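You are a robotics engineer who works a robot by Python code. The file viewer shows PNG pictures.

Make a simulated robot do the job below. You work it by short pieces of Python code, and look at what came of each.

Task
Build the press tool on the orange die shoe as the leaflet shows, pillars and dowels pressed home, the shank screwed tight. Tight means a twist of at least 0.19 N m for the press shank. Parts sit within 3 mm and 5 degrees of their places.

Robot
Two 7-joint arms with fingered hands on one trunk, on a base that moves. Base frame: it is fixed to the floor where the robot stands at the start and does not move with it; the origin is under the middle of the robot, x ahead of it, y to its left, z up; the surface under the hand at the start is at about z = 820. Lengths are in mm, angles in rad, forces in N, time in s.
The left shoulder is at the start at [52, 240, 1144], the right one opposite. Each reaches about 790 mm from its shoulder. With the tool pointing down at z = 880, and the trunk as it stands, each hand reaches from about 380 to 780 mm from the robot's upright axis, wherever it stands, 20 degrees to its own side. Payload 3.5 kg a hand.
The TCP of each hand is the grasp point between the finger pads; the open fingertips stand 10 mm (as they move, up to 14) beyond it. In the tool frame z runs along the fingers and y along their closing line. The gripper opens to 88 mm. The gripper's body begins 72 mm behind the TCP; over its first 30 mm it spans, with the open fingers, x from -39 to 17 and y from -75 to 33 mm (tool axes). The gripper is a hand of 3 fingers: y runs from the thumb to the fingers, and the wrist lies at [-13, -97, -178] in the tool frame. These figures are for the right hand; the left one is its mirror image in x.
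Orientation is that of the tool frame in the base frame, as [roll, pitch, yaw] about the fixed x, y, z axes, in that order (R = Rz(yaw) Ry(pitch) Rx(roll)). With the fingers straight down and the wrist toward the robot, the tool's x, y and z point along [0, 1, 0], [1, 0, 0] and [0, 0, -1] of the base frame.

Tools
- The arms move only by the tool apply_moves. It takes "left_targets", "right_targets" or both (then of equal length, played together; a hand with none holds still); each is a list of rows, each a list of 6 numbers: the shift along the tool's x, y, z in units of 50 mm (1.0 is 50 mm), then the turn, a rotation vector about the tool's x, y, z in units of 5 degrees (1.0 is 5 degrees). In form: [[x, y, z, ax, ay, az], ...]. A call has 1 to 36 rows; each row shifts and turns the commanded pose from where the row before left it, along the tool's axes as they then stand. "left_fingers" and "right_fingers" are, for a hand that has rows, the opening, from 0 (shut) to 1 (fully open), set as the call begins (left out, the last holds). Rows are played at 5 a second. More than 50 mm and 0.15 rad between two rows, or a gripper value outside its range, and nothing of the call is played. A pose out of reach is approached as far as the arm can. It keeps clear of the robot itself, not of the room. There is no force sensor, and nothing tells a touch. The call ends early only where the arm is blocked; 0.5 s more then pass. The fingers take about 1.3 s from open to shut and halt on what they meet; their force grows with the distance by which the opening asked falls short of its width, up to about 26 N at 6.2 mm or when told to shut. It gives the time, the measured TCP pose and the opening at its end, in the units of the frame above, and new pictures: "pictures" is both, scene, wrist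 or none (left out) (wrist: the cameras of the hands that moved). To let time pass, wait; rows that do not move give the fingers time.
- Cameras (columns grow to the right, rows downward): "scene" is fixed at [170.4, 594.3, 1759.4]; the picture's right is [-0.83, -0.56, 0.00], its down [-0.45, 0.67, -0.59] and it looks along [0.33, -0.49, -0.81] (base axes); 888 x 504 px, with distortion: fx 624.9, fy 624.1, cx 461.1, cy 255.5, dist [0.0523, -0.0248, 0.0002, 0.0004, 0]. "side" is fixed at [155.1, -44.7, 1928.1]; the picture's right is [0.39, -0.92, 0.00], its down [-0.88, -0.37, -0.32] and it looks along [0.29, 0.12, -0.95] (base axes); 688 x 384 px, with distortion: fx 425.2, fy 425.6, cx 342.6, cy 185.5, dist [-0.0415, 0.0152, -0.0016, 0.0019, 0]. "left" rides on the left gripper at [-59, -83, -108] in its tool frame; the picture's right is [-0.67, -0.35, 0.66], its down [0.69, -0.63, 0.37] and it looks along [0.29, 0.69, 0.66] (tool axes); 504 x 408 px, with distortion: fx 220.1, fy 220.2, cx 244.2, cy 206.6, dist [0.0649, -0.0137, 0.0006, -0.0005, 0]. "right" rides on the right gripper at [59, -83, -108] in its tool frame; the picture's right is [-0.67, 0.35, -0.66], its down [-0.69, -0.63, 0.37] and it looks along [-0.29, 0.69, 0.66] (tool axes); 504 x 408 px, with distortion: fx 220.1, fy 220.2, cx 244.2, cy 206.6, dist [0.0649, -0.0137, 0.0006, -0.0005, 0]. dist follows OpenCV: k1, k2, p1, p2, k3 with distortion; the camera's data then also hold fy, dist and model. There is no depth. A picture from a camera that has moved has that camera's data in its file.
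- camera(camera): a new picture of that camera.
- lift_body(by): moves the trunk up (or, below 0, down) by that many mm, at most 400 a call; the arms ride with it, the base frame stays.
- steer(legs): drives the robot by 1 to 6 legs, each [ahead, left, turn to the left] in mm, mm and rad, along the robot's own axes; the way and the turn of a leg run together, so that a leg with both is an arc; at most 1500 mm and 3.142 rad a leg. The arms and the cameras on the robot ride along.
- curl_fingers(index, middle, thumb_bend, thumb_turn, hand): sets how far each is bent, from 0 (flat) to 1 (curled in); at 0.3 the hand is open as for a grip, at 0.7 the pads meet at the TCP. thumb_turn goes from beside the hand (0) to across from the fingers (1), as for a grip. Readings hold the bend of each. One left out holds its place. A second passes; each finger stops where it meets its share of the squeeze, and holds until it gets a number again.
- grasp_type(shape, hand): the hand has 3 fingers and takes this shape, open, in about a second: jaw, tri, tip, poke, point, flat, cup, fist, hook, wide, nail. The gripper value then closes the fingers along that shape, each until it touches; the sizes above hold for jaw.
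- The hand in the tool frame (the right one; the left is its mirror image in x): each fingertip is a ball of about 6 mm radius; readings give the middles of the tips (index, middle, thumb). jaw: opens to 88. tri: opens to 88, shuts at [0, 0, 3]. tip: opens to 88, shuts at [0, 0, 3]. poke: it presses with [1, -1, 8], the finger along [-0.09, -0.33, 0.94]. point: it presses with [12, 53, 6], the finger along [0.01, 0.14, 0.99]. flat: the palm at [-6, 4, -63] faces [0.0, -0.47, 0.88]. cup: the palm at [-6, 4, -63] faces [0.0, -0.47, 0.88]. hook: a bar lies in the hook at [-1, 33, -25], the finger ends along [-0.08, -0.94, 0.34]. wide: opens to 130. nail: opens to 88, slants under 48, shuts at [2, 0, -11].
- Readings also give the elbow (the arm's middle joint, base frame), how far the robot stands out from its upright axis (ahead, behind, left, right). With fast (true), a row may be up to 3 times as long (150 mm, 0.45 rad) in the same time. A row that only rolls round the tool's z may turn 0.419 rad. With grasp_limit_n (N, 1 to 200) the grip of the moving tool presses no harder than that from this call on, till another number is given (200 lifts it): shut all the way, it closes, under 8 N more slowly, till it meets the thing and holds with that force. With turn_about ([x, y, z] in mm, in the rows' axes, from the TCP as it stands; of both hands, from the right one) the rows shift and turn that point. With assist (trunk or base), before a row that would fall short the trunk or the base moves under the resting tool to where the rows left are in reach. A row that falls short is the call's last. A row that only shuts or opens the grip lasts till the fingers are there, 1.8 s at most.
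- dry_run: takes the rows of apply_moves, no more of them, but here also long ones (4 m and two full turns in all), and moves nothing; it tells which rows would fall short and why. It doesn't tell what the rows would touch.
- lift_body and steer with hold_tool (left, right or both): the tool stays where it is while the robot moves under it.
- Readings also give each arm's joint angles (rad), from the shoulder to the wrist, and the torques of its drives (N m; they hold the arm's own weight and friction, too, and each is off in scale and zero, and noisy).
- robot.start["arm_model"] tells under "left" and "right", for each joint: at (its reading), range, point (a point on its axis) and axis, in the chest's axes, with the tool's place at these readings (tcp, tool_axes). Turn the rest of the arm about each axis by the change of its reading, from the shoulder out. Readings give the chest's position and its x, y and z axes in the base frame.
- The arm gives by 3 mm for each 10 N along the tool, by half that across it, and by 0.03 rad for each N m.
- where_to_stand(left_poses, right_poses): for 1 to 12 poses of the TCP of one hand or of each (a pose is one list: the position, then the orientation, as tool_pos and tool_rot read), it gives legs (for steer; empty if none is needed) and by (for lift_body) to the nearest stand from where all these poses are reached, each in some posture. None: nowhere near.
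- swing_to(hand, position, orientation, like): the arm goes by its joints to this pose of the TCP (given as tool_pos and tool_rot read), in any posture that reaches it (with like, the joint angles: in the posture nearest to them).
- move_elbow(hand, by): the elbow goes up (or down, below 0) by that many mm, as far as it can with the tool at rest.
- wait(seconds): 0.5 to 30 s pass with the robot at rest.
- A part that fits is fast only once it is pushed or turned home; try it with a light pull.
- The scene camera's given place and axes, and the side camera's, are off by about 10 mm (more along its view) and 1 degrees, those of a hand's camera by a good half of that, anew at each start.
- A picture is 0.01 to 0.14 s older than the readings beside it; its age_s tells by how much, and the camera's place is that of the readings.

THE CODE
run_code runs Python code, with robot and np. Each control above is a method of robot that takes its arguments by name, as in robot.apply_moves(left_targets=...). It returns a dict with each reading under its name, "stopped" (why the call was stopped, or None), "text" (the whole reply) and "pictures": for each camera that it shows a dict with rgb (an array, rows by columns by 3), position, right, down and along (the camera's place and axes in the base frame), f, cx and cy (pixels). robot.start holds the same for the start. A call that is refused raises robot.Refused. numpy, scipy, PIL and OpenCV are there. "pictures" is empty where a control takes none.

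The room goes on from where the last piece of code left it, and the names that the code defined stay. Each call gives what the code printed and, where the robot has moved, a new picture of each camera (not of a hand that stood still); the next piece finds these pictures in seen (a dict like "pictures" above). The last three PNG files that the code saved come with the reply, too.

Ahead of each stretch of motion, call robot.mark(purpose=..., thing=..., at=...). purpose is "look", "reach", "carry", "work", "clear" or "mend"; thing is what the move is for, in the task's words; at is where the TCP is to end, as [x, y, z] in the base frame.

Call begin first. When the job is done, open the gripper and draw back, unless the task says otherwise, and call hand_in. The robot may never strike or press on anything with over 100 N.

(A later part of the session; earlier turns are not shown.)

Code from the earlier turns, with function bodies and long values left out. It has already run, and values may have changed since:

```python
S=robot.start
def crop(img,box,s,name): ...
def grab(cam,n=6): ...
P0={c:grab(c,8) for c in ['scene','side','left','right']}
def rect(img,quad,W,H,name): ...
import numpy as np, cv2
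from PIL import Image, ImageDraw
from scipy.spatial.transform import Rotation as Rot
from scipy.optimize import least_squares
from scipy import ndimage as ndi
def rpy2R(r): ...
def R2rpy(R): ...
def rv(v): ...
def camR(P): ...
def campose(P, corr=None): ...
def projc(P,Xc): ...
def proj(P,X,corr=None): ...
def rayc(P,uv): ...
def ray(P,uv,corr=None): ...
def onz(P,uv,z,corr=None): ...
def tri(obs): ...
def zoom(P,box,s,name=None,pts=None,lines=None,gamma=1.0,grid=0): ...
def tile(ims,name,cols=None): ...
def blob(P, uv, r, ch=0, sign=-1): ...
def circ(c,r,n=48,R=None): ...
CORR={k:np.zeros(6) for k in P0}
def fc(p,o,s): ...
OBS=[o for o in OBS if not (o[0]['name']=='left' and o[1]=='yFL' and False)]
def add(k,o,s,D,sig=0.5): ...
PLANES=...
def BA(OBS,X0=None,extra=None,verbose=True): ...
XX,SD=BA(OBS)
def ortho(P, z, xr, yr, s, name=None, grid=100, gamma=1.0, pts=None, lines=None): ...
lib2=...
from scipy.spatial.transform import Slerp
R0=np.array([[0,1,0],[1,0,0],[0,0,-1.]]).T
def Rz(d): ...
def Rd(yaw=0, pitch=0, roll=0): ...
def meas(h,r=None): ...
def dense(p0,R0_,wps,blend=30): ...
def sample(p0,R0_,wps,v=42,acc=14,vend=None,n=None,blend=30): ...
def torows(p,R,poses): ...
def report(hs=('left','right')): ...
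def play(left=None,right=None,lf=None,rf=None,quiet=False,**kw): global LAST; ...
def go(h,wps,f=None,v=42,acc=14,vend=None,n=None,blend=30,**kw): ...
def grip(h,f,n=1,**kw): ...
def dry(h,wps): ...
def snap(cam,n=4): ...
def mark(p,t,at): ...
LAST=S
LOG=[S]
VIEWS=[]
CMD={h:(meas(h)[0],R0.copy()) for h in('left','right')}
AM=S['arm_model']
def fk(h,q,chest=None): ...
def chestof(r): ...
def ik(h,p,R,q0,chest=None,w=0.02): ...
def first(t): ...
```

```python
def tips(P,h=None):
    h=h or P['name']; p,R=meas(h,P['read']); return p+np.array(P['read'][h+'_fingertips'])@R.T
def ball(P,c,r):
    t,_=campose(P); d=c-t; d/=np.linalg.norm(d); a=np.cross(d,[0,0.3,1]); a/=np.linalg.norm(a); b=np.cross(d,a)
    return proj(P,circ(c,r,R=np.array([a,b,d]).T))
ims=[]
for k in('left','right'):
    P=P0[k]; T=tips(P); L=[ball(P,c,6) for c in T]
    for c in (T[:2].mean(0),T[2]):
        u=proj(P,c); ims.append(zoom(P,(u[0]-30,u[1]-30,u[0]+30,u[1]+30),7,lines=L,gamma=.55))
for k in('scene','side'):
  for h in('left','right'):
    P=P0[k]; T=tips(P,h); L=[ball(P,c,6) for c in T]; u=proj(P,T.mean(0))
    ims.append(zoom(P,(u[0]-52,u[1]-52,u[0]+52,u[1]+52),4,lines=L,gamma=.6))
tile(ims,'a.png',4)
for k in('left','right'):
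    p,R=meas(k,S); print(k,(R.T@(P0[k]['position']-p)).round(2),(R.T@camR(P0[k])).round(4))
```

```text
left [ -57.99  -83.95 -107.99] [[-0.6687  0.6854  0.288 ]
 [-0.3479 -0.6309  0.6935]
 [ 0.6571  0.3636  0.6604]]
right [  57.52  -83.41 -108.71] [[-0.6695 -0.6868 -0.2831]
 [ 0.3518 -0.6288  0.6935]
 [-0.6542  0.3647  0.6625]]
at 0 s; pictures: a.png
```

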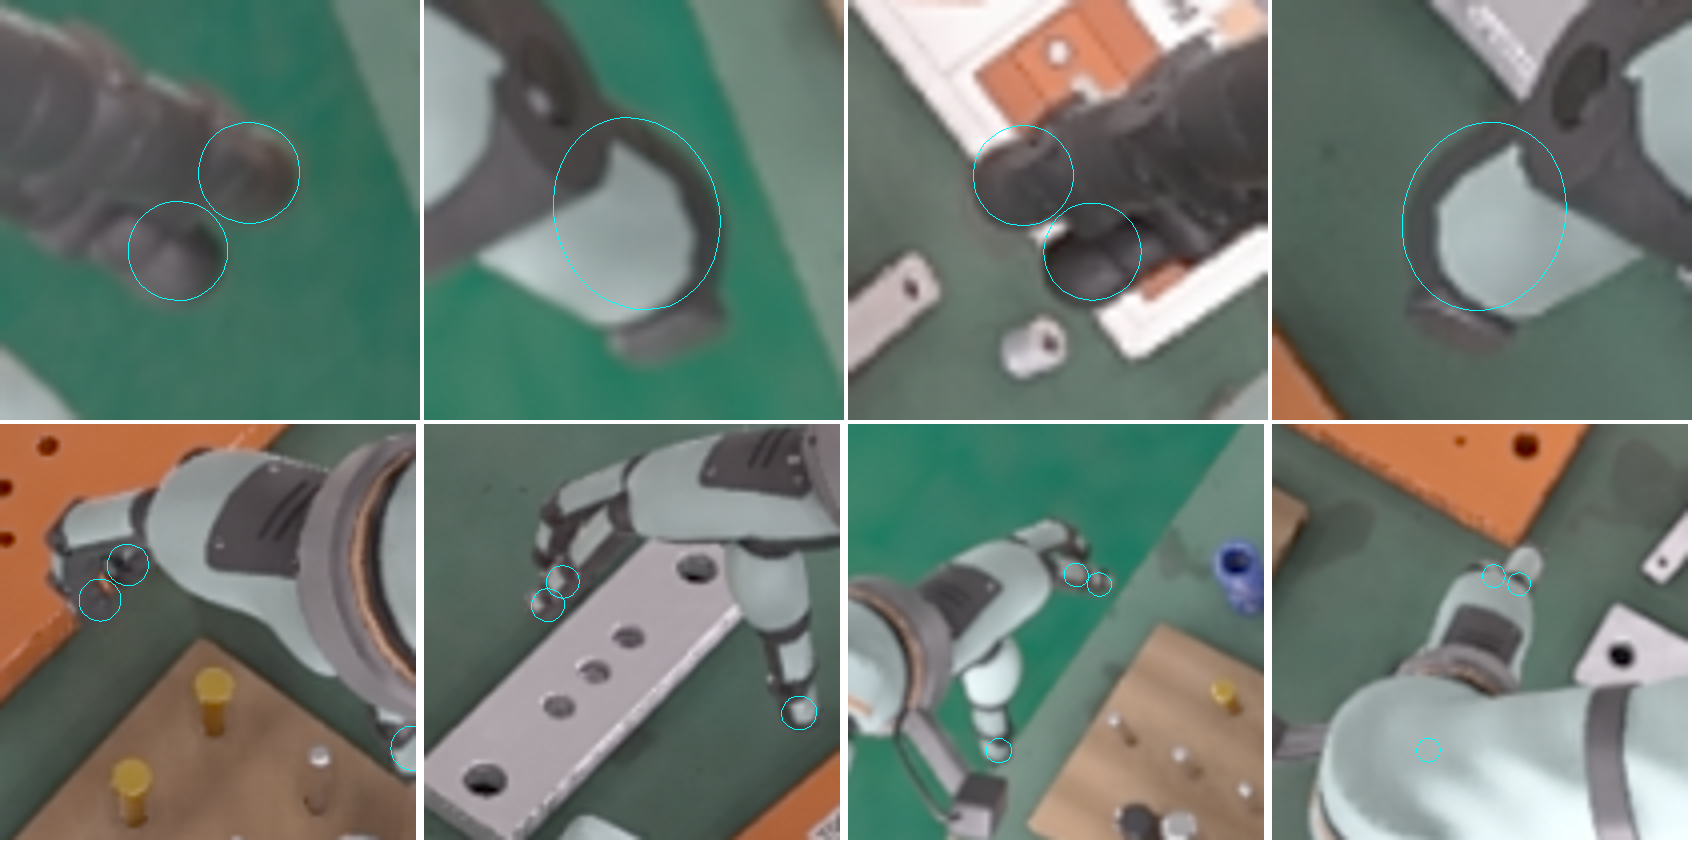

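```python
def dryp(h,ps): return first(robot.dry_run(**{h+'_targets':torows(*CMD[h],ps[:36])})['text'])
def safe(h,wps,f=None,v=42,acc=14,vend=None,n=None,blend=30,**kw):
    ps=sample(*CMD[h],wps,v,acc,vend,n,blend); t=dryp(h,ps)
    if not t.startswith('every'): print('NOT PLAYED:',t); return None
    return go(h,wps,f,v,acc,vend,n,blend,**kw)
print(P0['left']['position'],S['pictures']['left']['position'])
mark('reach','first guide pillar',(319,226,990))
r=safe('left',[((335,290,1070),Rd(-45),60),((319,226,990),Rd(-60))],f=0.52)
if r:
    A=snap('left'); As=snap('scene'); print(A['position'],(meas('left')[1].T@(A['position']-meas('left')[0])).round(2))
    zoom(A,(0,0,504,408),3,'a.png',pts=[proj(A,XX[n]) for n in XX if (XX[n]-campose(A)[0])@campose(A)[1][:,2]>50],gamma=.8)
```

```text
[ 258.3  257.  1240.7] [ 258.3  257.  1240.7]
left t 3.0 pos [319.  226.8 992.1] meas-cmd [-0.   0.8  2.1] rot err deg [ 0.06 -0.17 -0.03] w 45.0 tips [[-5.1, 27.8, 3.8], [9.5, 29.0, 3.1], [0.4, -29.0, 1.5]]
   q [0.269, 1.257, 0.159, 2.519, 2.093, -1.6, 0.452] tau [5.2, 7.2, 4.44, -0.37, 0.09, 0.41, 0.01] elb [118.6, 523.3, 1058.1] chest [15.6, 0.6, 1147.3]
[ 225.8  270.3 1100.1] [ -58.69  -84.17 -108.23]
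at 3 s; pictures: scene, left, side, a.png
```

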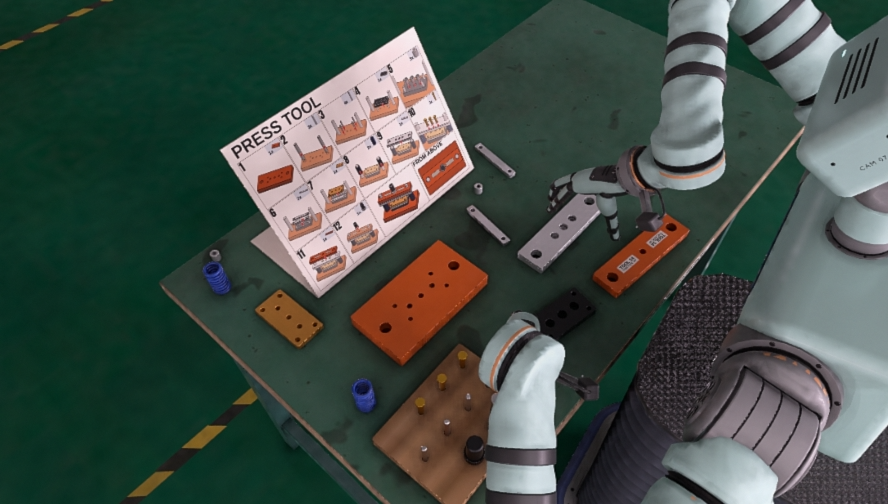

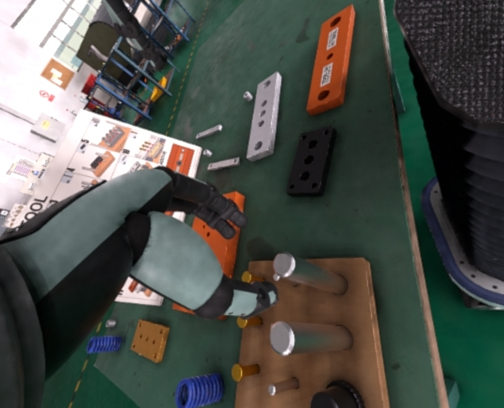

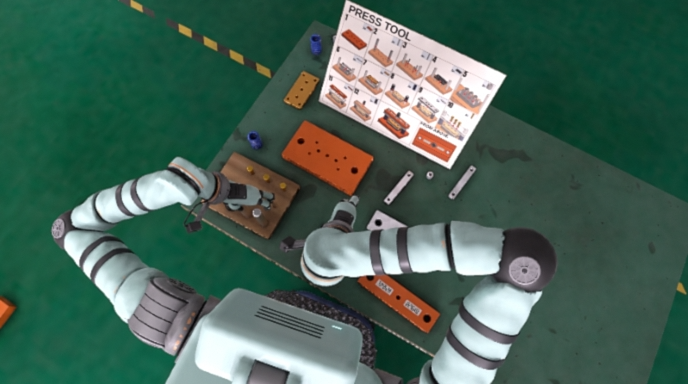

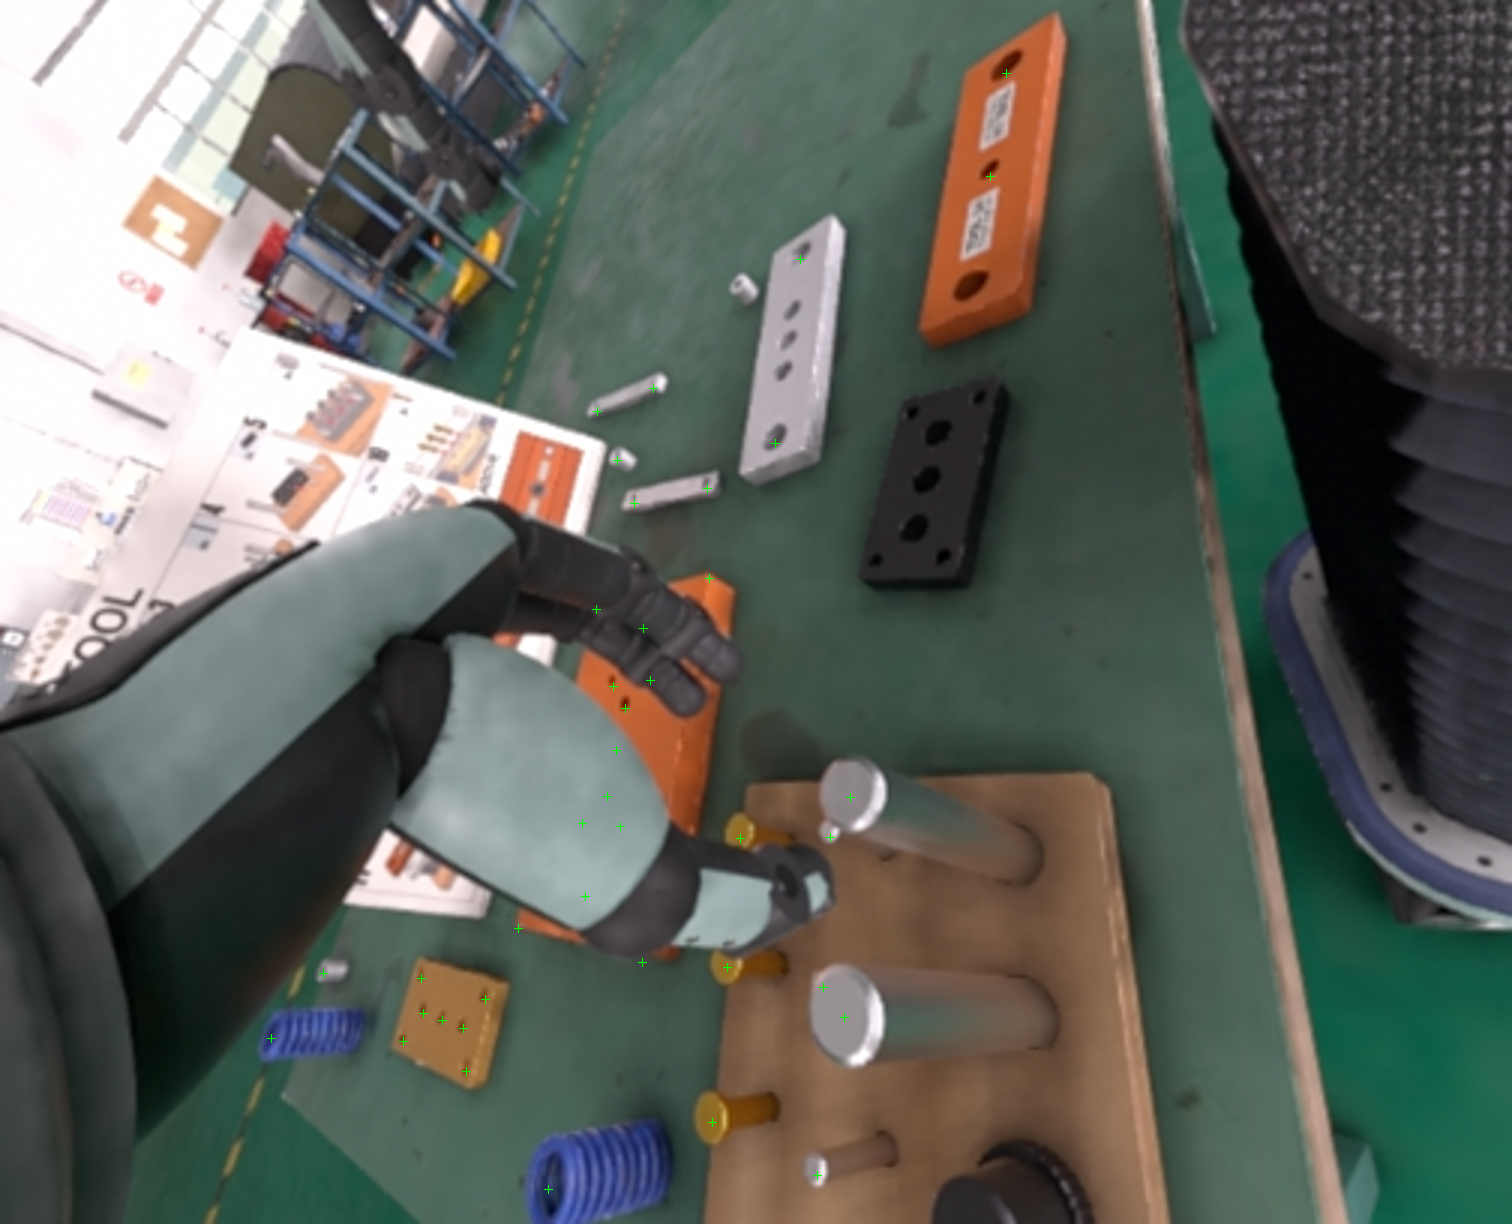

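```python
lib3=r'''
def edges(P,uv,nrm,search=2.5,ch=None,pol=0,step=.125):
    # offsets along nrm of the strongest edge; pol +1: brighter outward
    s=np.arange(-search,search+1e-6,step); Q=uv[:,None,:]+s[None,:,None]*nrm[:,None,:]
    if 'spl' not in P: P['spl']=[ndi.spline_filter(P['f32'][...,c],3) for c in range(3)]
    V=np.stack([ndi.map_coordinates(P['spl'][c],[Q[...,1],Q[...,0]],order=3,prefilter=False,mode='nearest') for c in range(3)],-1)
    G=ndi.gaussian_filter1d(V,0.35/step,axis=1,order=1,mode='nearest')/step
    if ch is None and pol==0: g=np.linalg.norm(G,axis=-1)
    else:
        w=np.ones(3)/1.73 if ch is None else np.asarray(ch,float); g=G@w; g=np.abs(g) if pol==0 else g*pol
    g2=g*np.exp(-(s/search)**2*.35); k=g2.argmax(1); off=np.zeros(len(uv)); st=g[np.arange(len(uv)),k]
    for i,j in enumerate(k):
        while 0<j<len(s)-1 and max(g[i,j-1],g[i,j+1])>g[i,j]: j+=1 if g[i,j+1]>g[i,j-1] else -1
        if 0<j<len(s)-1:
            a,b,c=g[i,j-1:j+2]; off[i]=s[j]+step*.5*(a-c)/min(a-2*b+c,-1e-9)
        else: st[i]=0
    H,W=P['f32'].shape[:2]; st[(uv[:,0]<2)|(uv[:,1]<2)|(uv[:,0]>W-3)|(uv[:,1]>H-3)]=0
    return off,st
def fitcirc(P,X,r,uv0=None,search=2.0,ch=None,pol=0,R=None,n=40,fixr=False,arc=None,minst=3):
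    X=np.asarray(X,float); c=proj(P,X); sh=np.zeros(2) if uv0 is None else np.array(uv0)-c; k=1.
    C=proj(P,circ(X,r,n,R))[:-1]; T=np.roll(C,-1,0)-np.roll(C,1,0); N=np.stack([T[:,1],-T[:,0]],-1); N/=np.linalg.norm(N,axis=1,keepdims=True)
    if ((C-c)*N).sum()<0: N=-N
    m0=np.ones(n,bool) if arc is None else arc(C+sh,N)
    for it in range(4):
        U=c+sh+k*(C-c); off,st=edges(P,U,N,search if it<2 else min(search,1.3),ch,pol); m=(st>minst)&m0
        if m.sum()<8: return None
        A=np.c_[N,((C-c)*N).sum(1)]
        if fixr: A=A[:,:2]
        res=least_squares(lambda x:(A[m]@x-off[m]),np.zeros(A.shape[1]),loss='cauchy',f_scale=.25); sh=sh+res.x[:2]
        if not fixr: k+=res.x[2]
    return dict(uv=c+sh,r=k*r,rms=float(np.sqrt(np.median(res.fun**2))*1.48),n=int(m.sum()),line=np.r_[c+sh+k*(C-c),[c+sh+k*(C[0]-c)]],pts=(U+off[:,None]*N)[m])
def campose(P,corr=None):
    c=CORR[P['name']] if corr is None else corr
    if 'T0' not in P:
        t,R=np.array(P['position'],float),camR(P)
        if P['name'] in MOUNT and 'read' in P:
            p,Q=meas(P['name'],P['read']); mt,mR=MOUNT[P['name']]; t2,R2=p+Q@mt,Q@mR
            if np.linalg.norm(t2-t)<3: t=(t+t2)/2; R=R@rv(Rot.from_matrix(R.T@R2).as_rotvec()/2)
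        P['T0']=(t,R)
    t,R=P['T0']; d=P.get('d',np.zeros(6)) if corr is None else 0
    c=c+d
    return t+R@c[:3], R@rv(c[3:6])
def toolpose(P):
    # best estimate of the tool's pose when P was taken
    t,R=campose(P,P.get('d',np.zeros(6))); mt,mR=MOUNT[P['name']]; Q=R@mR.T; return t-Q@mt,Q
def BA(OBS,X0,extra=None,verbose=True):
    names=sorted({o[1] for o in OBS}); cams=['scene','side','left','right']; X0=dict(X0)
    for n in names:
        if n not in X0:
            ob=[(P,uv) for P,m,uv,_ in OBS if m==n]; X0[n]=tri(ob)[0] if len(ob)>1 else onz(ob[0][0],ob[0][1],840)
    idx={n:i for i,n in enumerate(names)}; views=list({id(o[0]):o[0] for o in OBS}.values()); hv=[v for v in views if v['name'] in MOUNT]
    G=[(v,np.array([idx[o[1]] for o in OBS if o[0] is v]),np.array([o[2] for o in OBS if o[0] is v]),np.array([o[3] for o in OBS if o[0] is v])) for v in views]
    K=np.array([1,1,1,100,100,100]); nb=24+6*len(hv); vi={id(v):i for i,v in enumerate(hv)}
    x0=np.concatenate([CORR[c]*K for c in cams]+[v.get('d',np.zeros(6))*K for v in hv]+[X0[n] for n in names])
    def unpack(x): return {c:x[6*i:6*i+6]/K for i,c in enumerate(cams)},x[24:nb].reshape(-1,6)/K,x[nb:].reshape(-1,3)
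    PL=[[idx[n] for n in L if n in idx] for L in PLANES.values()]
    def f(x):
        C,D,X=unpack(x); r=[]
        for v,ii,uv,sg in G: r.append(((proj(v,X[ii],C[v['name']]+(D[vi[id(v)]] if id(v) in vi else 0))-uv)/sg[:,None]).ravel())
        for c in cams: r.append(C[c]/(np.array([7,7,12,.012,.012,.012])*(1 if c in('scene','side') else .55)))
        r.append((D/np.array([.3,.3,.3,.0015,.0015,.0015])).ravel())
        for L in PL:
            if L: z=X[L,2]; r.append((z-z.mean())/0.1)
        if extra: r.append(extra(C,{n:X[idx[n]] for n in names}))
        return np.concatenate(r)
    R=least_squares(f,x0,loss='soft_l1',f_scale=2.0,max_nfev=25)
    C,D,X=unpack(R.x); CORR.update(C); XX=dict(X0); XX.update({n:X[idx[n]] for n in names})
    for v,d in zip(hv,D): v['d']=d
    sd=np.sqrt(np.diag(np.linalg.pinv(R.jac.T@R.jac)))
    if verbose:
        for i,c in enumerate(cams): print(c,C[c][:3].round(1),np.degrees(C[c][3:]).round(2),'sd',sd[6*i:6*i+3].round(1))
        for v in hv: print('  view',v['id'],v['name'],v['d'][:3].round(2),np.degrees(v['d'][3:]).round(2))
        for P,n,uv,sg in OBS:
            e=proj(P,XX[n])-uv
            if np.linalg.norm(e)>3*sg: print('  out',P['name'],P.get('id',''),n,e.round(2))
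        print('cost',R.cost,len(R.fun))
    return XX,{n:sd[nb+3*idx[n]:nb+3+3*idx[n]] for n in names}
def addc(P,n,r,uv0=None,sig=.25,X=None,**kw):
    global OBS
    F=fitcirc(P,XX[n] if X is None else X,r,uv0,**kw)
    if F is None: print('no fit',n); return None
    OBS=[o for o in OBS if not(o[0] is P and o[1]==n)]+[(P,n,F['uv'],max(sig,F['rms']))]; P.setdefault('fits',{})[n]=F; return F
def showfits(P,name=None,half=16,s=5,cols=8,gamma=.7,names=None):
    ims=[]
    for n,F in P['fits'].items():
        if names and n not in names: continue
        u=F['uv']; im=zoom(P,(round(u[0])-half,round(u[1])-half,round(u[0])+half,round(u[1])+half),s,lines=[F['line']],gamma=gamma)
        ImageDraw.Draw(im).text((2,2),'%s %s r%.1f e%.2f'%(P['id'],n,F['r'],F['rms']),fill=(255,255,0)); ims.append(im)
    if name: tile(ims,name,cols)
    return ims
'''
open('lib3.py','w').write(lib3); exec(lib3)
mR=np.array([[-0.669,0.686,0.286],[-0.350,-0.630,0.6935],[0.656,0.364,0.6615]]); U,_,Vt=np.linalg.svd(mR); mR=U@Vt
Mx=np.diag([-1,1,1.]); 
MOUNT={'left':(np.array([-58.5,-83.6,-108.3]),mR),'right':(np.array([58.5,-83.6,-108.3]),Mx@mR@Mx)}
print(MOUNT['right'][1].round(3))
RAD={'P':10.3,'D':4.2,'S':5,'y':4.5,'r':4.2,'h':10.5}
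f3=lambda p:np.array(p)/3-.5
XX['tL']=onz(A,f3((970,286)),832); XX['bC']=onz(A,f3((737,288)),830)
for n,p in {'kFL':(875,559),'kNL':(944,556),'kFR':(911,413),'kNR':(979,398),'k1':(914,528),'k2':(927,480),'k3':(938,433)}.items(): XX[n]=onz(A,f3(p),832)
for n,p in {'h1':(784,371),'h2':(788,340),'h3':(792,309)}.items(): XX[n]=onz(A,f3(p),832)
PLANES['k']=['kFL','kNL','kFR','kNR','k1','k2','k3']; PLANES['top'].append('tL'); PLANES['hold']+=['h1','h2','h3']; PLANES['b'].append('bC')
for n,p,r in [('tL',(970,286),10.5),('tM',(990,169),6),('tR',(1007,65),10.5),('hL',(776,437),10.5),('hR',(801,252),10.5),('kFL',(875,559),4.3),('kNL',(944,556),4.3),('kFR',(911,413),4.3),('kNR',(979,398),4.3),('k1',(914,528),8.3),('k2',(927,480),8.3),('k3',(938,433),8.3)]:
    addc(A,n,r,f3(p),pol=1,minst=1,sig=.3)
for n in ['kFL','kNL','kFR','kNR','k1','k2','k3']:
    addc(As,n,4.3 if len(n)==3 else 8.3,pol=1,minst=.5,search=3,sig=.4)
for n,p in {'kFL':(393,880),'kNL':(279,941),'kFR':(519,1076),'kNR':(422,1157),'k1':(365,949),'k2':(408,1012),'k3':(449,1076),'tL':(588,1288)}.items():
    addc(P0['right'],n,4.3 if len(n)==3 else (8.3 if n[0]=='k' else 10.5),fc(p,(0,0),3.5),pol=1,minst=.5,sig=.3)
addc(As,'tL',10.5,pol=1,search=3)
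for n,p in {'p1':(850,795),'p2':(843,1015),'pu3':(711,1118),'pu1':(739,833),'d3':(816,1167),'spA':(548,1183),'r1F':(634,499),'r1N':(708,482),'yFL':(403,1040),'yNL':(468,1069),'yNR':(489,995),'yFR':(422,974),'DNR':(625,703),'DFR':(612,680),'bA':(615,457),'bC':(737,288)}.items():
    OBS.append((A,n,f3(p),.5))
tile(showfits(A)+showfits(As)+showfits(P0['right']),'a.png',8)
XX,SD=BA(OBS,XX)
for n in XX: print(n,XX[n].round(1),SD.get(n,np.zeros(3)).round(1))
```

```text
[[-0.669 -0.686 -0.286]
 [ 0.35  -0.63   0.693]
 [-0.656  0.364  0.661]]
scene [-3.9  1.5 -2.6] [0.17 0.26 0.15] sd [2.8 3.2 4.9]
side [5.4 2.9 6.2] [-0.13  0.73  0.22] sd [4.9 4.1 5.6]
left [ 1.3 -3.7 -1.7] [ 0.01  0.01 -0.3 ] sd [2.2 1.4 2.4]
right [-3.5 -3.2 -5.8] [-0.08  0.29 -0.35] sd [2.4 1.9 2.6]
  view 3 right [-0.02 -0.02 -0.01] [-0.    0.01 -0.02]
  view 2 left [-0.01 -0.02 -0.03] [ 0.03  0.   -0.02]
  view 4 left [0.02 0.   0.02] [-0.03 -0.    0.01]
  out scene 5 kFL [-1.57  0.93]
  out left 4 DNR [ 8.14 -8.66]
cost 104.9409846466928 450
DFL [580.1 189.3 840.9] [2.7 1.8 4.6]
DFR [567.8  99.4 840.9] [2.7 2.1 4.6]
DNL [542.5 194.7 840.9] [2.4 1.6 4.6]
DNR [529.8 104.8 840.9] [2.5 1.9 4.6]
PL [566.5 231.9 840.9] [2.5 1.6 4.6]
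PR [542.9  62.4 840.9] [2.6 2.2 4.6]
SL [558.8 175.  840.9] [2.5 1.8 4.6]
SM [555.1 147.1 840.9] [2.6 1.8 4.6]
SR [551.1 119.2 840.9] [2.6 1.9 4.6]
bA [ 615.1 -131.9  832.8] [3.6 3.6 4.8]
bB [927.1 277.  832.8] [5.1 3.2 4.8]
cFL [629.9 247.7 840.9] [3.  1.9 4.6]
cFR [600.2  28.7 840.9] [3.1 2.5 4.6]
cNL [512.  264.6 840.9] [2.2 1.5 4.6]
cNR [481.2  45.2 840.9] [2.4 2.2 4.6]
d1 [370.7 221.1 877.5] [1.4 1.1 4.4]
d2 [375.8 270.9 877.6] [1.4 1.1 4.4]
d3 [380.5 320.9 877.5] [1.4 1.  4.4]
d4 [385.3 371.4 877.6] [1.5 1.2 4.4]
hL [434.6 -48.9 833.2] [2.3 2.7 4.6]
hR [ 412.1 -218.2  833.2] [2.8 4.  4.6]
p1 [318.8 225.8 946.2] [1.1 1.  4. ]
p2 [323.5 275.9 946.2] [1.1 0.9 4. ]
pu1 [422.4 215.9 871. ] [1.7 1.3 4.4]
pu2 [427.3 265.7 871. ] [1.6 1.2 4.4]
pu3 [432.2 315.9 871. ] [1.7 1.2 4.4]
r1F [593.6 -79.7 823.7] [3.3 3.1 4.7]
r1N [506.9 -52.5 823.7] [2.7 2.9 4.7]
r2F [ 674.8 -235.2  823.7] [4.2 4.3 4.7]
r2N [ 588.1 -209.9  823.7] [3.6 4.  4.7]
sh [328.9 325.8 882.3] [1.2 1.  4.9]
spA [517.4 347.1 876.4] [2.3 1.5 4.6]
spB [869.1 317.3 876.4] [4.7 2.8 4.6]
tM [ 274.6 -162.6  832.9] [2.2 3.4 4.4]
tR [ 254.2 -245.8  832.9] [2.5 4.  4.4]
y1 [752.8 298.1 825.1] [4.  2.4 4.9]
y2 [725.1 301.2 825.1] [3.8 2.2 4.9]
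y3 [697.1 304.2 825.1] [3.6 2.2 4.9]
yFL [772.9 316.1 825.1] [4.1 2.4 4.9]
yFR [768.3 277.2 825.1] [4.1 2.4 4.9]
yNL [682.3 325.6 825.1] [3.4 2.1 4.9]
yNR [677.6 287.1 825.1] [3.4 2.  4.9]
tL [295.6 -79.4 832.9] [1.8 2.7 4.4]
bC [ 476.8 -236.1  832.8] [3.8 5.6 4.8]
kFL [365.7  75.6 833.7] [1.6 1.8 4.4]
kNL [329.7  87.9 833.6] [1.4 1.7 4.4]
kFR [336.7  -9.6 833.6] [1.7 2.4 4.4]
kNR [300.9   2.7 833.6] [1.6 2.3 4.4]
k1 [342.4  65.9 833.6] [1.5 1.9 4.4]
k2 [333.5  39.2 833.6] [1.6 2.1 4.4]
k3 [324.3  12.5 833.6] [1.6 2.2 4.4]
h1 [ 428.5 -109.1  832. ] [0. 0. 0.]
h2 [ 425.  -137.6  832. ] [0. 0. 0.]
h3 [ 421.4 -167.2  832. ] [0. 0. 0.]
at 3 s; pictures: a.png
```

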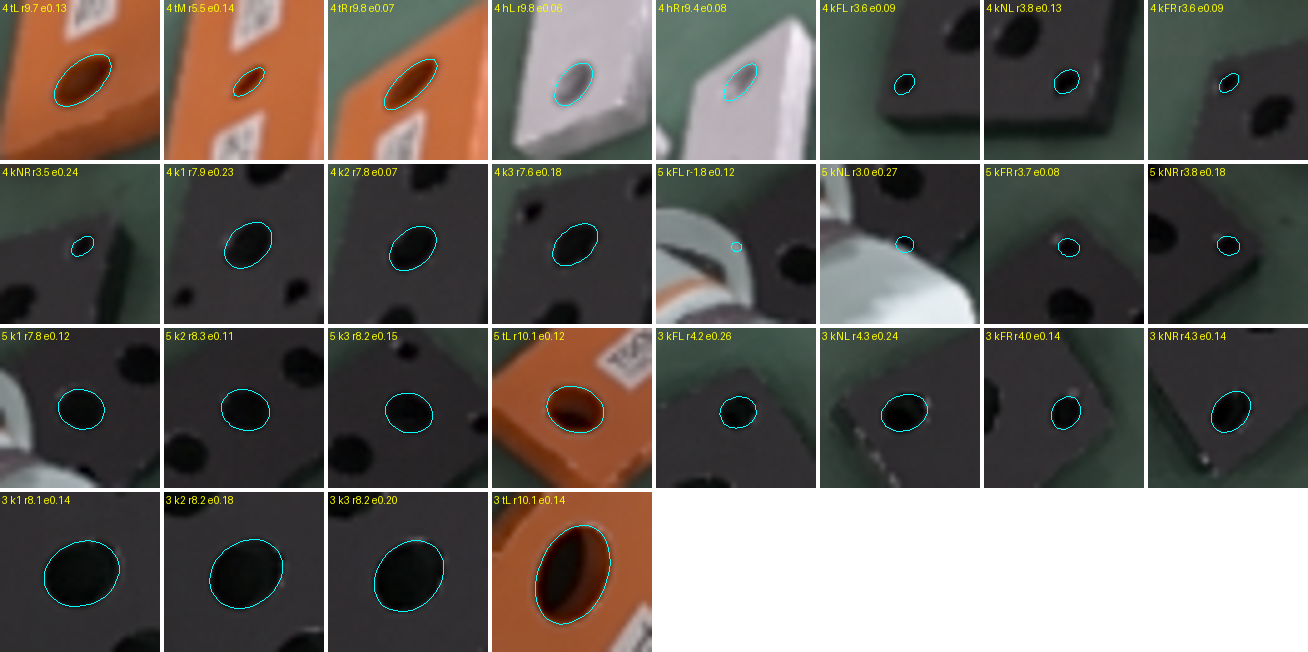

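```python
def drop(P,*ns):
    global OBS
    OBS=[o for o in OBS if not(o[0] is P and o[1] in ns)]
drop(As,'kFL','kNL'); drop(A,'DNR'); OBS.append((A,'SR',f3((625,703)),.5))
def cyl(P,top,r,L,ax=(0,0,-1)):
    # outline of a cylinder: two circles and two sides
    top=np.array(top,float); ax=np.array(ax,float); ax/=np.linalg.norm(ax); t,_=campose(P)
    d=t-top; d-=ax*(d@ax); D=np.linalg.norm(d); d/=D; e=np.cross(ax,d); Rm=np.array([d,e,ax]).T
    c=r/D; s=np.sqrt(1-c*c); out=[proj(P,circ(top,r,R=Rm)),proj(P,circ(top+ax*L,r,R=Rm))]
    for sg in(1,-1): out.append(proj(P,top+r*(c*d+sg*s*e)+np.linspace(0,L,12)[:,None]*ax))
    return out
XX,SD=BA(OBS,XX)
for n in('p1','p2','PL','PR'): print(n,XX[n].round(1))
L=cyl(A,XX['p1']-[0,0,1.5],9.5,107)+cyl(A,XX['p2']-[0,0,1.5],9.5,107)+[ball(A,c,6) for c in tips(A)]
a=zoom(A,(210,190,390,408),6,lines=L,gamma=.8)
B=P0['left']; L=cyl(B,XX['p1']-[0,0,1.5],9.5,107)+cyl(B,XX['p2']-[0,0,1.5],9.5,107)
b=zoom(B,(350,230,470,340),6,lines=L,gamma=.8)
tile([a,b],'a.png')
```

```text
scene [-3.4  1.8 -1.2] [0.18 0.26 0.16] sd [2.8 3.2 4.9]
side [5.3 2.  7. ] [-0.19  0.71  0.23] sd [4.9 4.1 5.6]
left [ 1.3 -3.5 -1.8] [ 0.02  0.01 -0.27] sd [2.2 1.4 2.4]
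right [-3.4 -3.4 -6. ] [-0.09  0.25 -0.35] sd [2.4 1.9 2.6]
  view 3 right [-0.02 -0.02 -0.01] [-0.    0.01 -0.02]
  view 2 left [-0.01 -0.02 -0.03] [ 0.03  0.01 -0.03]
  view 4 left [0.02 0.   0.03] [-0.03 -0.01  0.02]
cost 36.746351080603034 446
p1 [318.4 226.  946.8]
p2 [323.1 276.  946.8]
PL [565.6 231.9 841.7]
PR [542.   62.7 841.7]
at 3 s; pictures: none, as the robot has not moved
```

View /workdir/runs/start0/a.png

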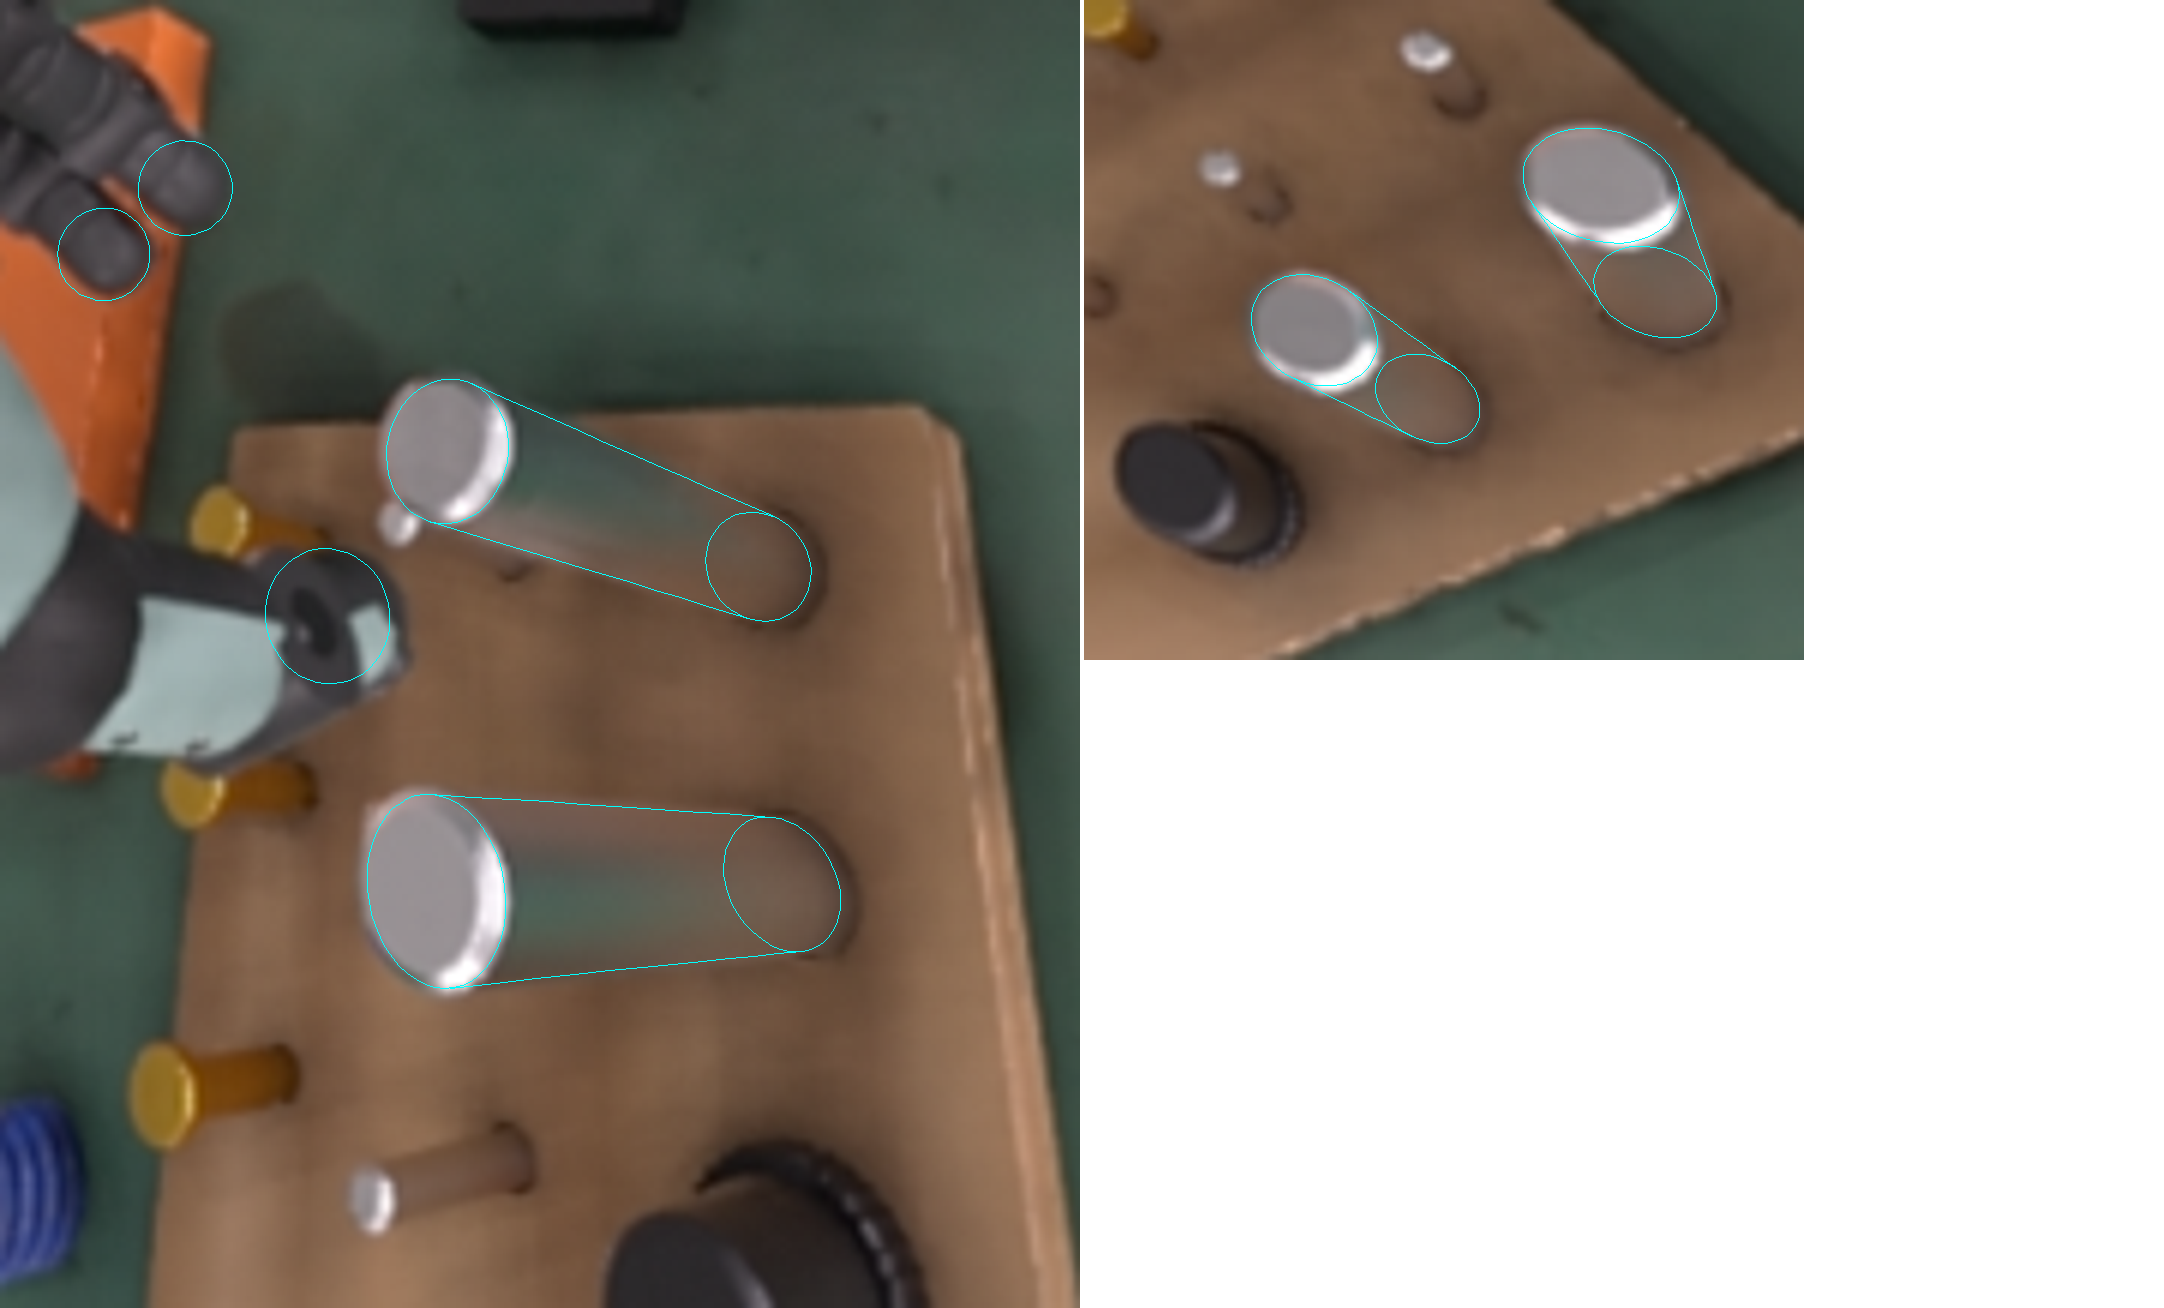

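```python
R=Rd(-60); p=np.array([318.5,226.0,927.])-R@np.array([2,.5,0])
mark('reach','first guide pillar',p)
r=safe('left',[(p,R)],vend=8)
A1=snap('left')
r=grip('left',0)
A2=snap('left')
ims=[]
for P in(A1,A2):
    L=cyl(P,XX['p1']-[0,0,1.5],9.7,110)+[ball(P,c,6) for c in tips(P)]
    ims.append(zoom(P,(190,170,370,350),5,lines=L,gamma=.8))
tile(ims,'a.png')
```

```text
left t 4.5 pos [316.7 225.3 927.4] meas-cmd [ 0.2 -0.1  0.4] rot err deg [-0.   -0.07 -0.03] w 45.1 tips [[-5.1, 27.8, 3.8], [9.5, 29.0, 3.1], [0.4, -29.0, 1.5]]
   q [0.122, 1.223, -0.009, 2.506, 1.803, -1.405, 0.283] tau [5.28, 7.83, 4.58, 1.34, 0.14, 0.39, 0.07] elb [90.0, 521.0, 1038.5] chest [15.6, 2.2, 1149.2]
left t 7.2 pos [316.3 224.6 927.8] meas-cmd [-0.2 -0.8  0.8] rot err deg [-0.   -0.07 -0.03] w 12.1 tips [[-3.0, 10.8, 4.1], [9.6, 8.9, 3.0], [0.4, -14.4, 2.1]]
   q [0.122, 1.229, -0.007, 2.512, 1.805, -1.405, 0.29] tau [5.57, 7.92, 5.08, 1.54, 0.1, 0.59, 0.0] elb [92.0, 523.0, 1037.9] chest [15.8, 2.5, 1149.1]
at 7 s; pictures: scene, left, side, a.png
```

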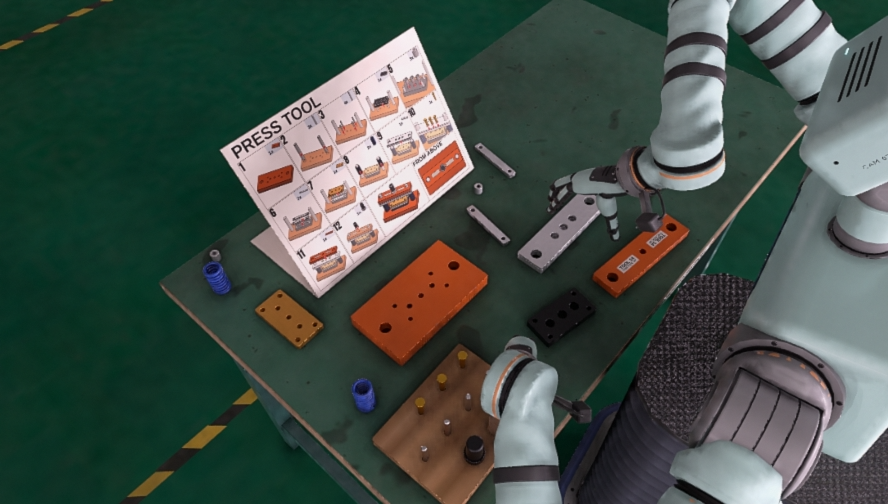

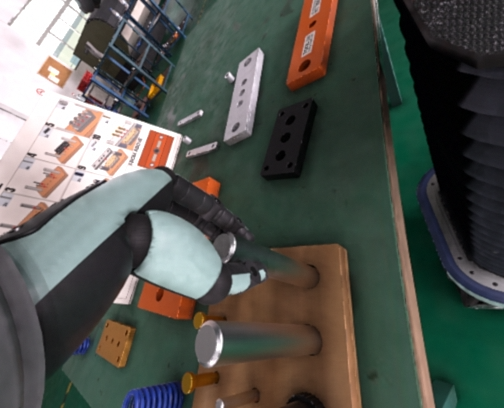

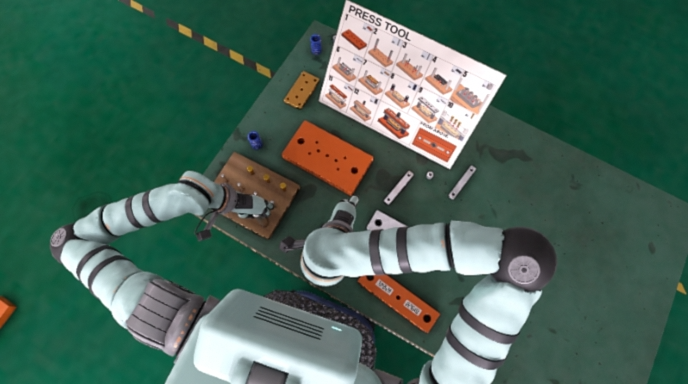

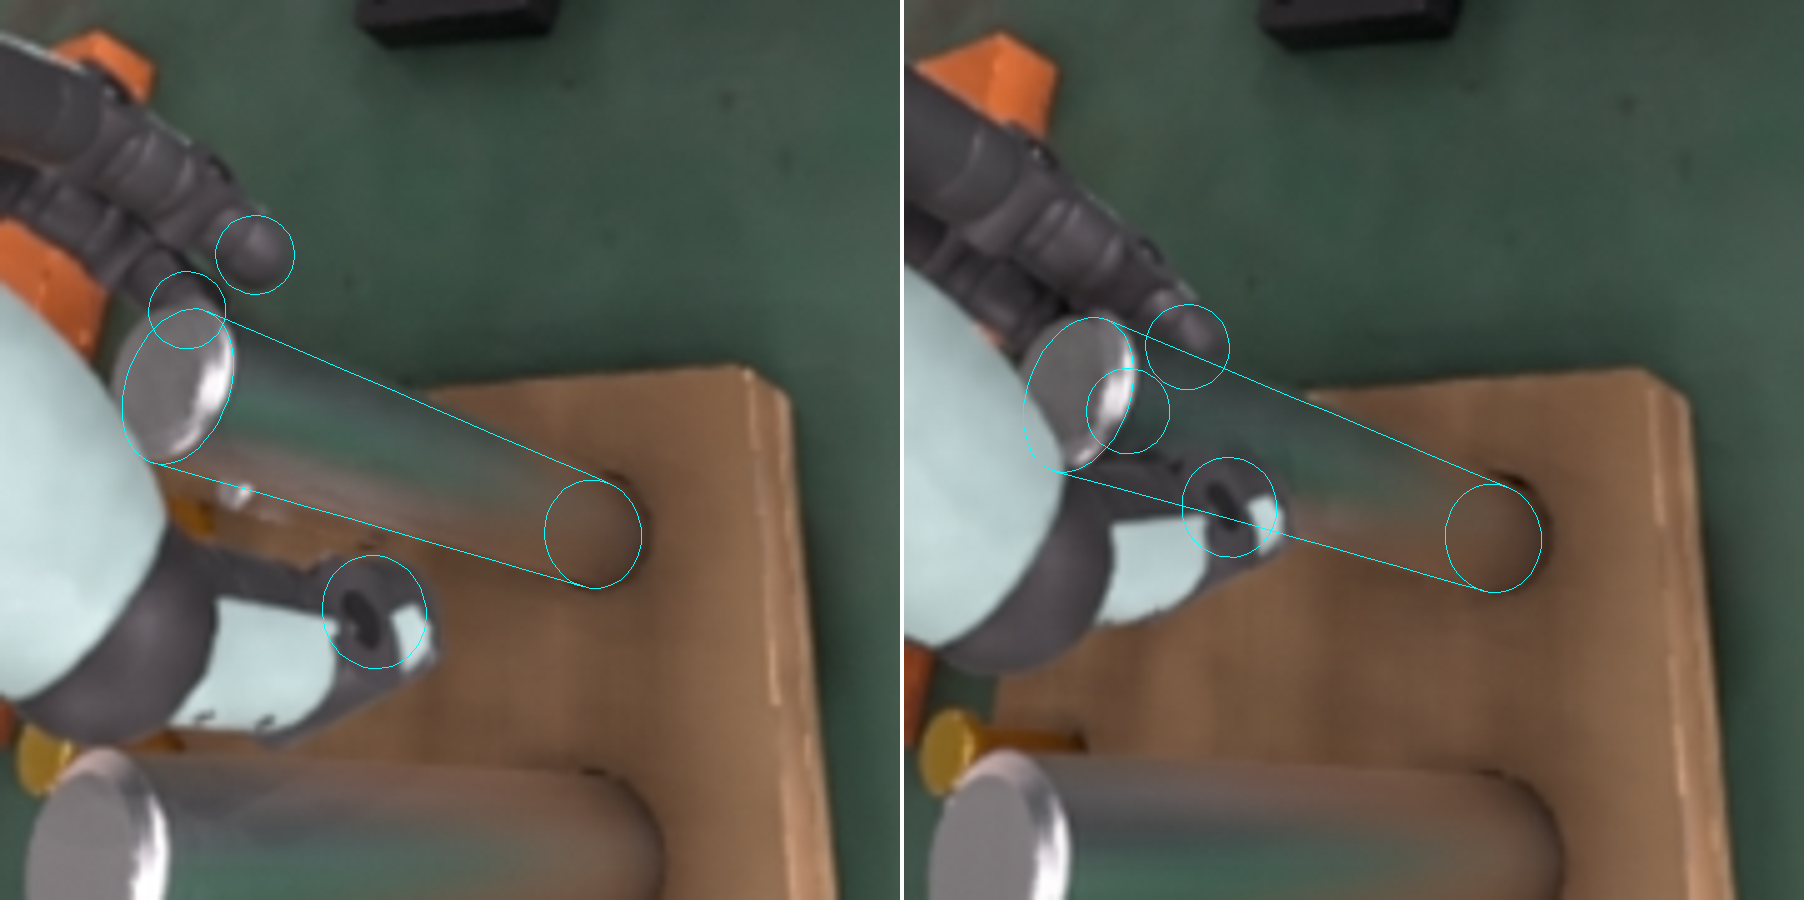

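```python
c,R=CMD['left']; off=R@np.array([1.8,-0.8,0])
p=np.array([XX['PR'][0],XX['PR'][1],964.])-off
mark('carry','first guide pillar',p)
r=safe('left',[(c+[0.6,0,0]*np.array(0)+[0,0,55],R,22),(np.array([p[0],p[1],985.]),R,40),(p,R)],acc=9)
A3=snap('left'); As3=snap('scene'); Ar3=snap('right'); Ad3=snap('side')
t,Q=toolpose(A3); top=t+Q@np.array([1.8,-.8,-19.5])
L=cyl(A3,top,9.7,126,Q[:,2])+[proj(A3,circ(XX['PR'],10))]
a=zoom(A3,(200,190,380,370),5,lines=L,gamma=.8)
u=proj(As3,XX['PR']+[0,0,50]); b=zoom(As3,(u[0]-50,u[1]-60,u[0]+50,u[1]+60),7,lines=cyl(As3,top,9.7,126,Q[:,2]),gamma=.8)
tile([a,b],'a.png')
u=proj(Ar3,XX['PR']+[0,0,50]); zoom(Ar3,(u[0]-70,u[1]-70,u[0]+70,u[1]+70),7,'b.png',lines=cyl(Ar3,top,9.7,126,Q[:,2]),gamma=.7)
```

```text
NOT PLAYED: left hand would fall short: row 3 (row 3: joint 4 at its end (1 is at the shoulder); short by 22.0 mm and 0.0 rad; another posture of the arm reaches the last pose; with assist the robot looks for a place from which the rows are i
at 7 s; pictures: scene, side, a.png, b.png
```

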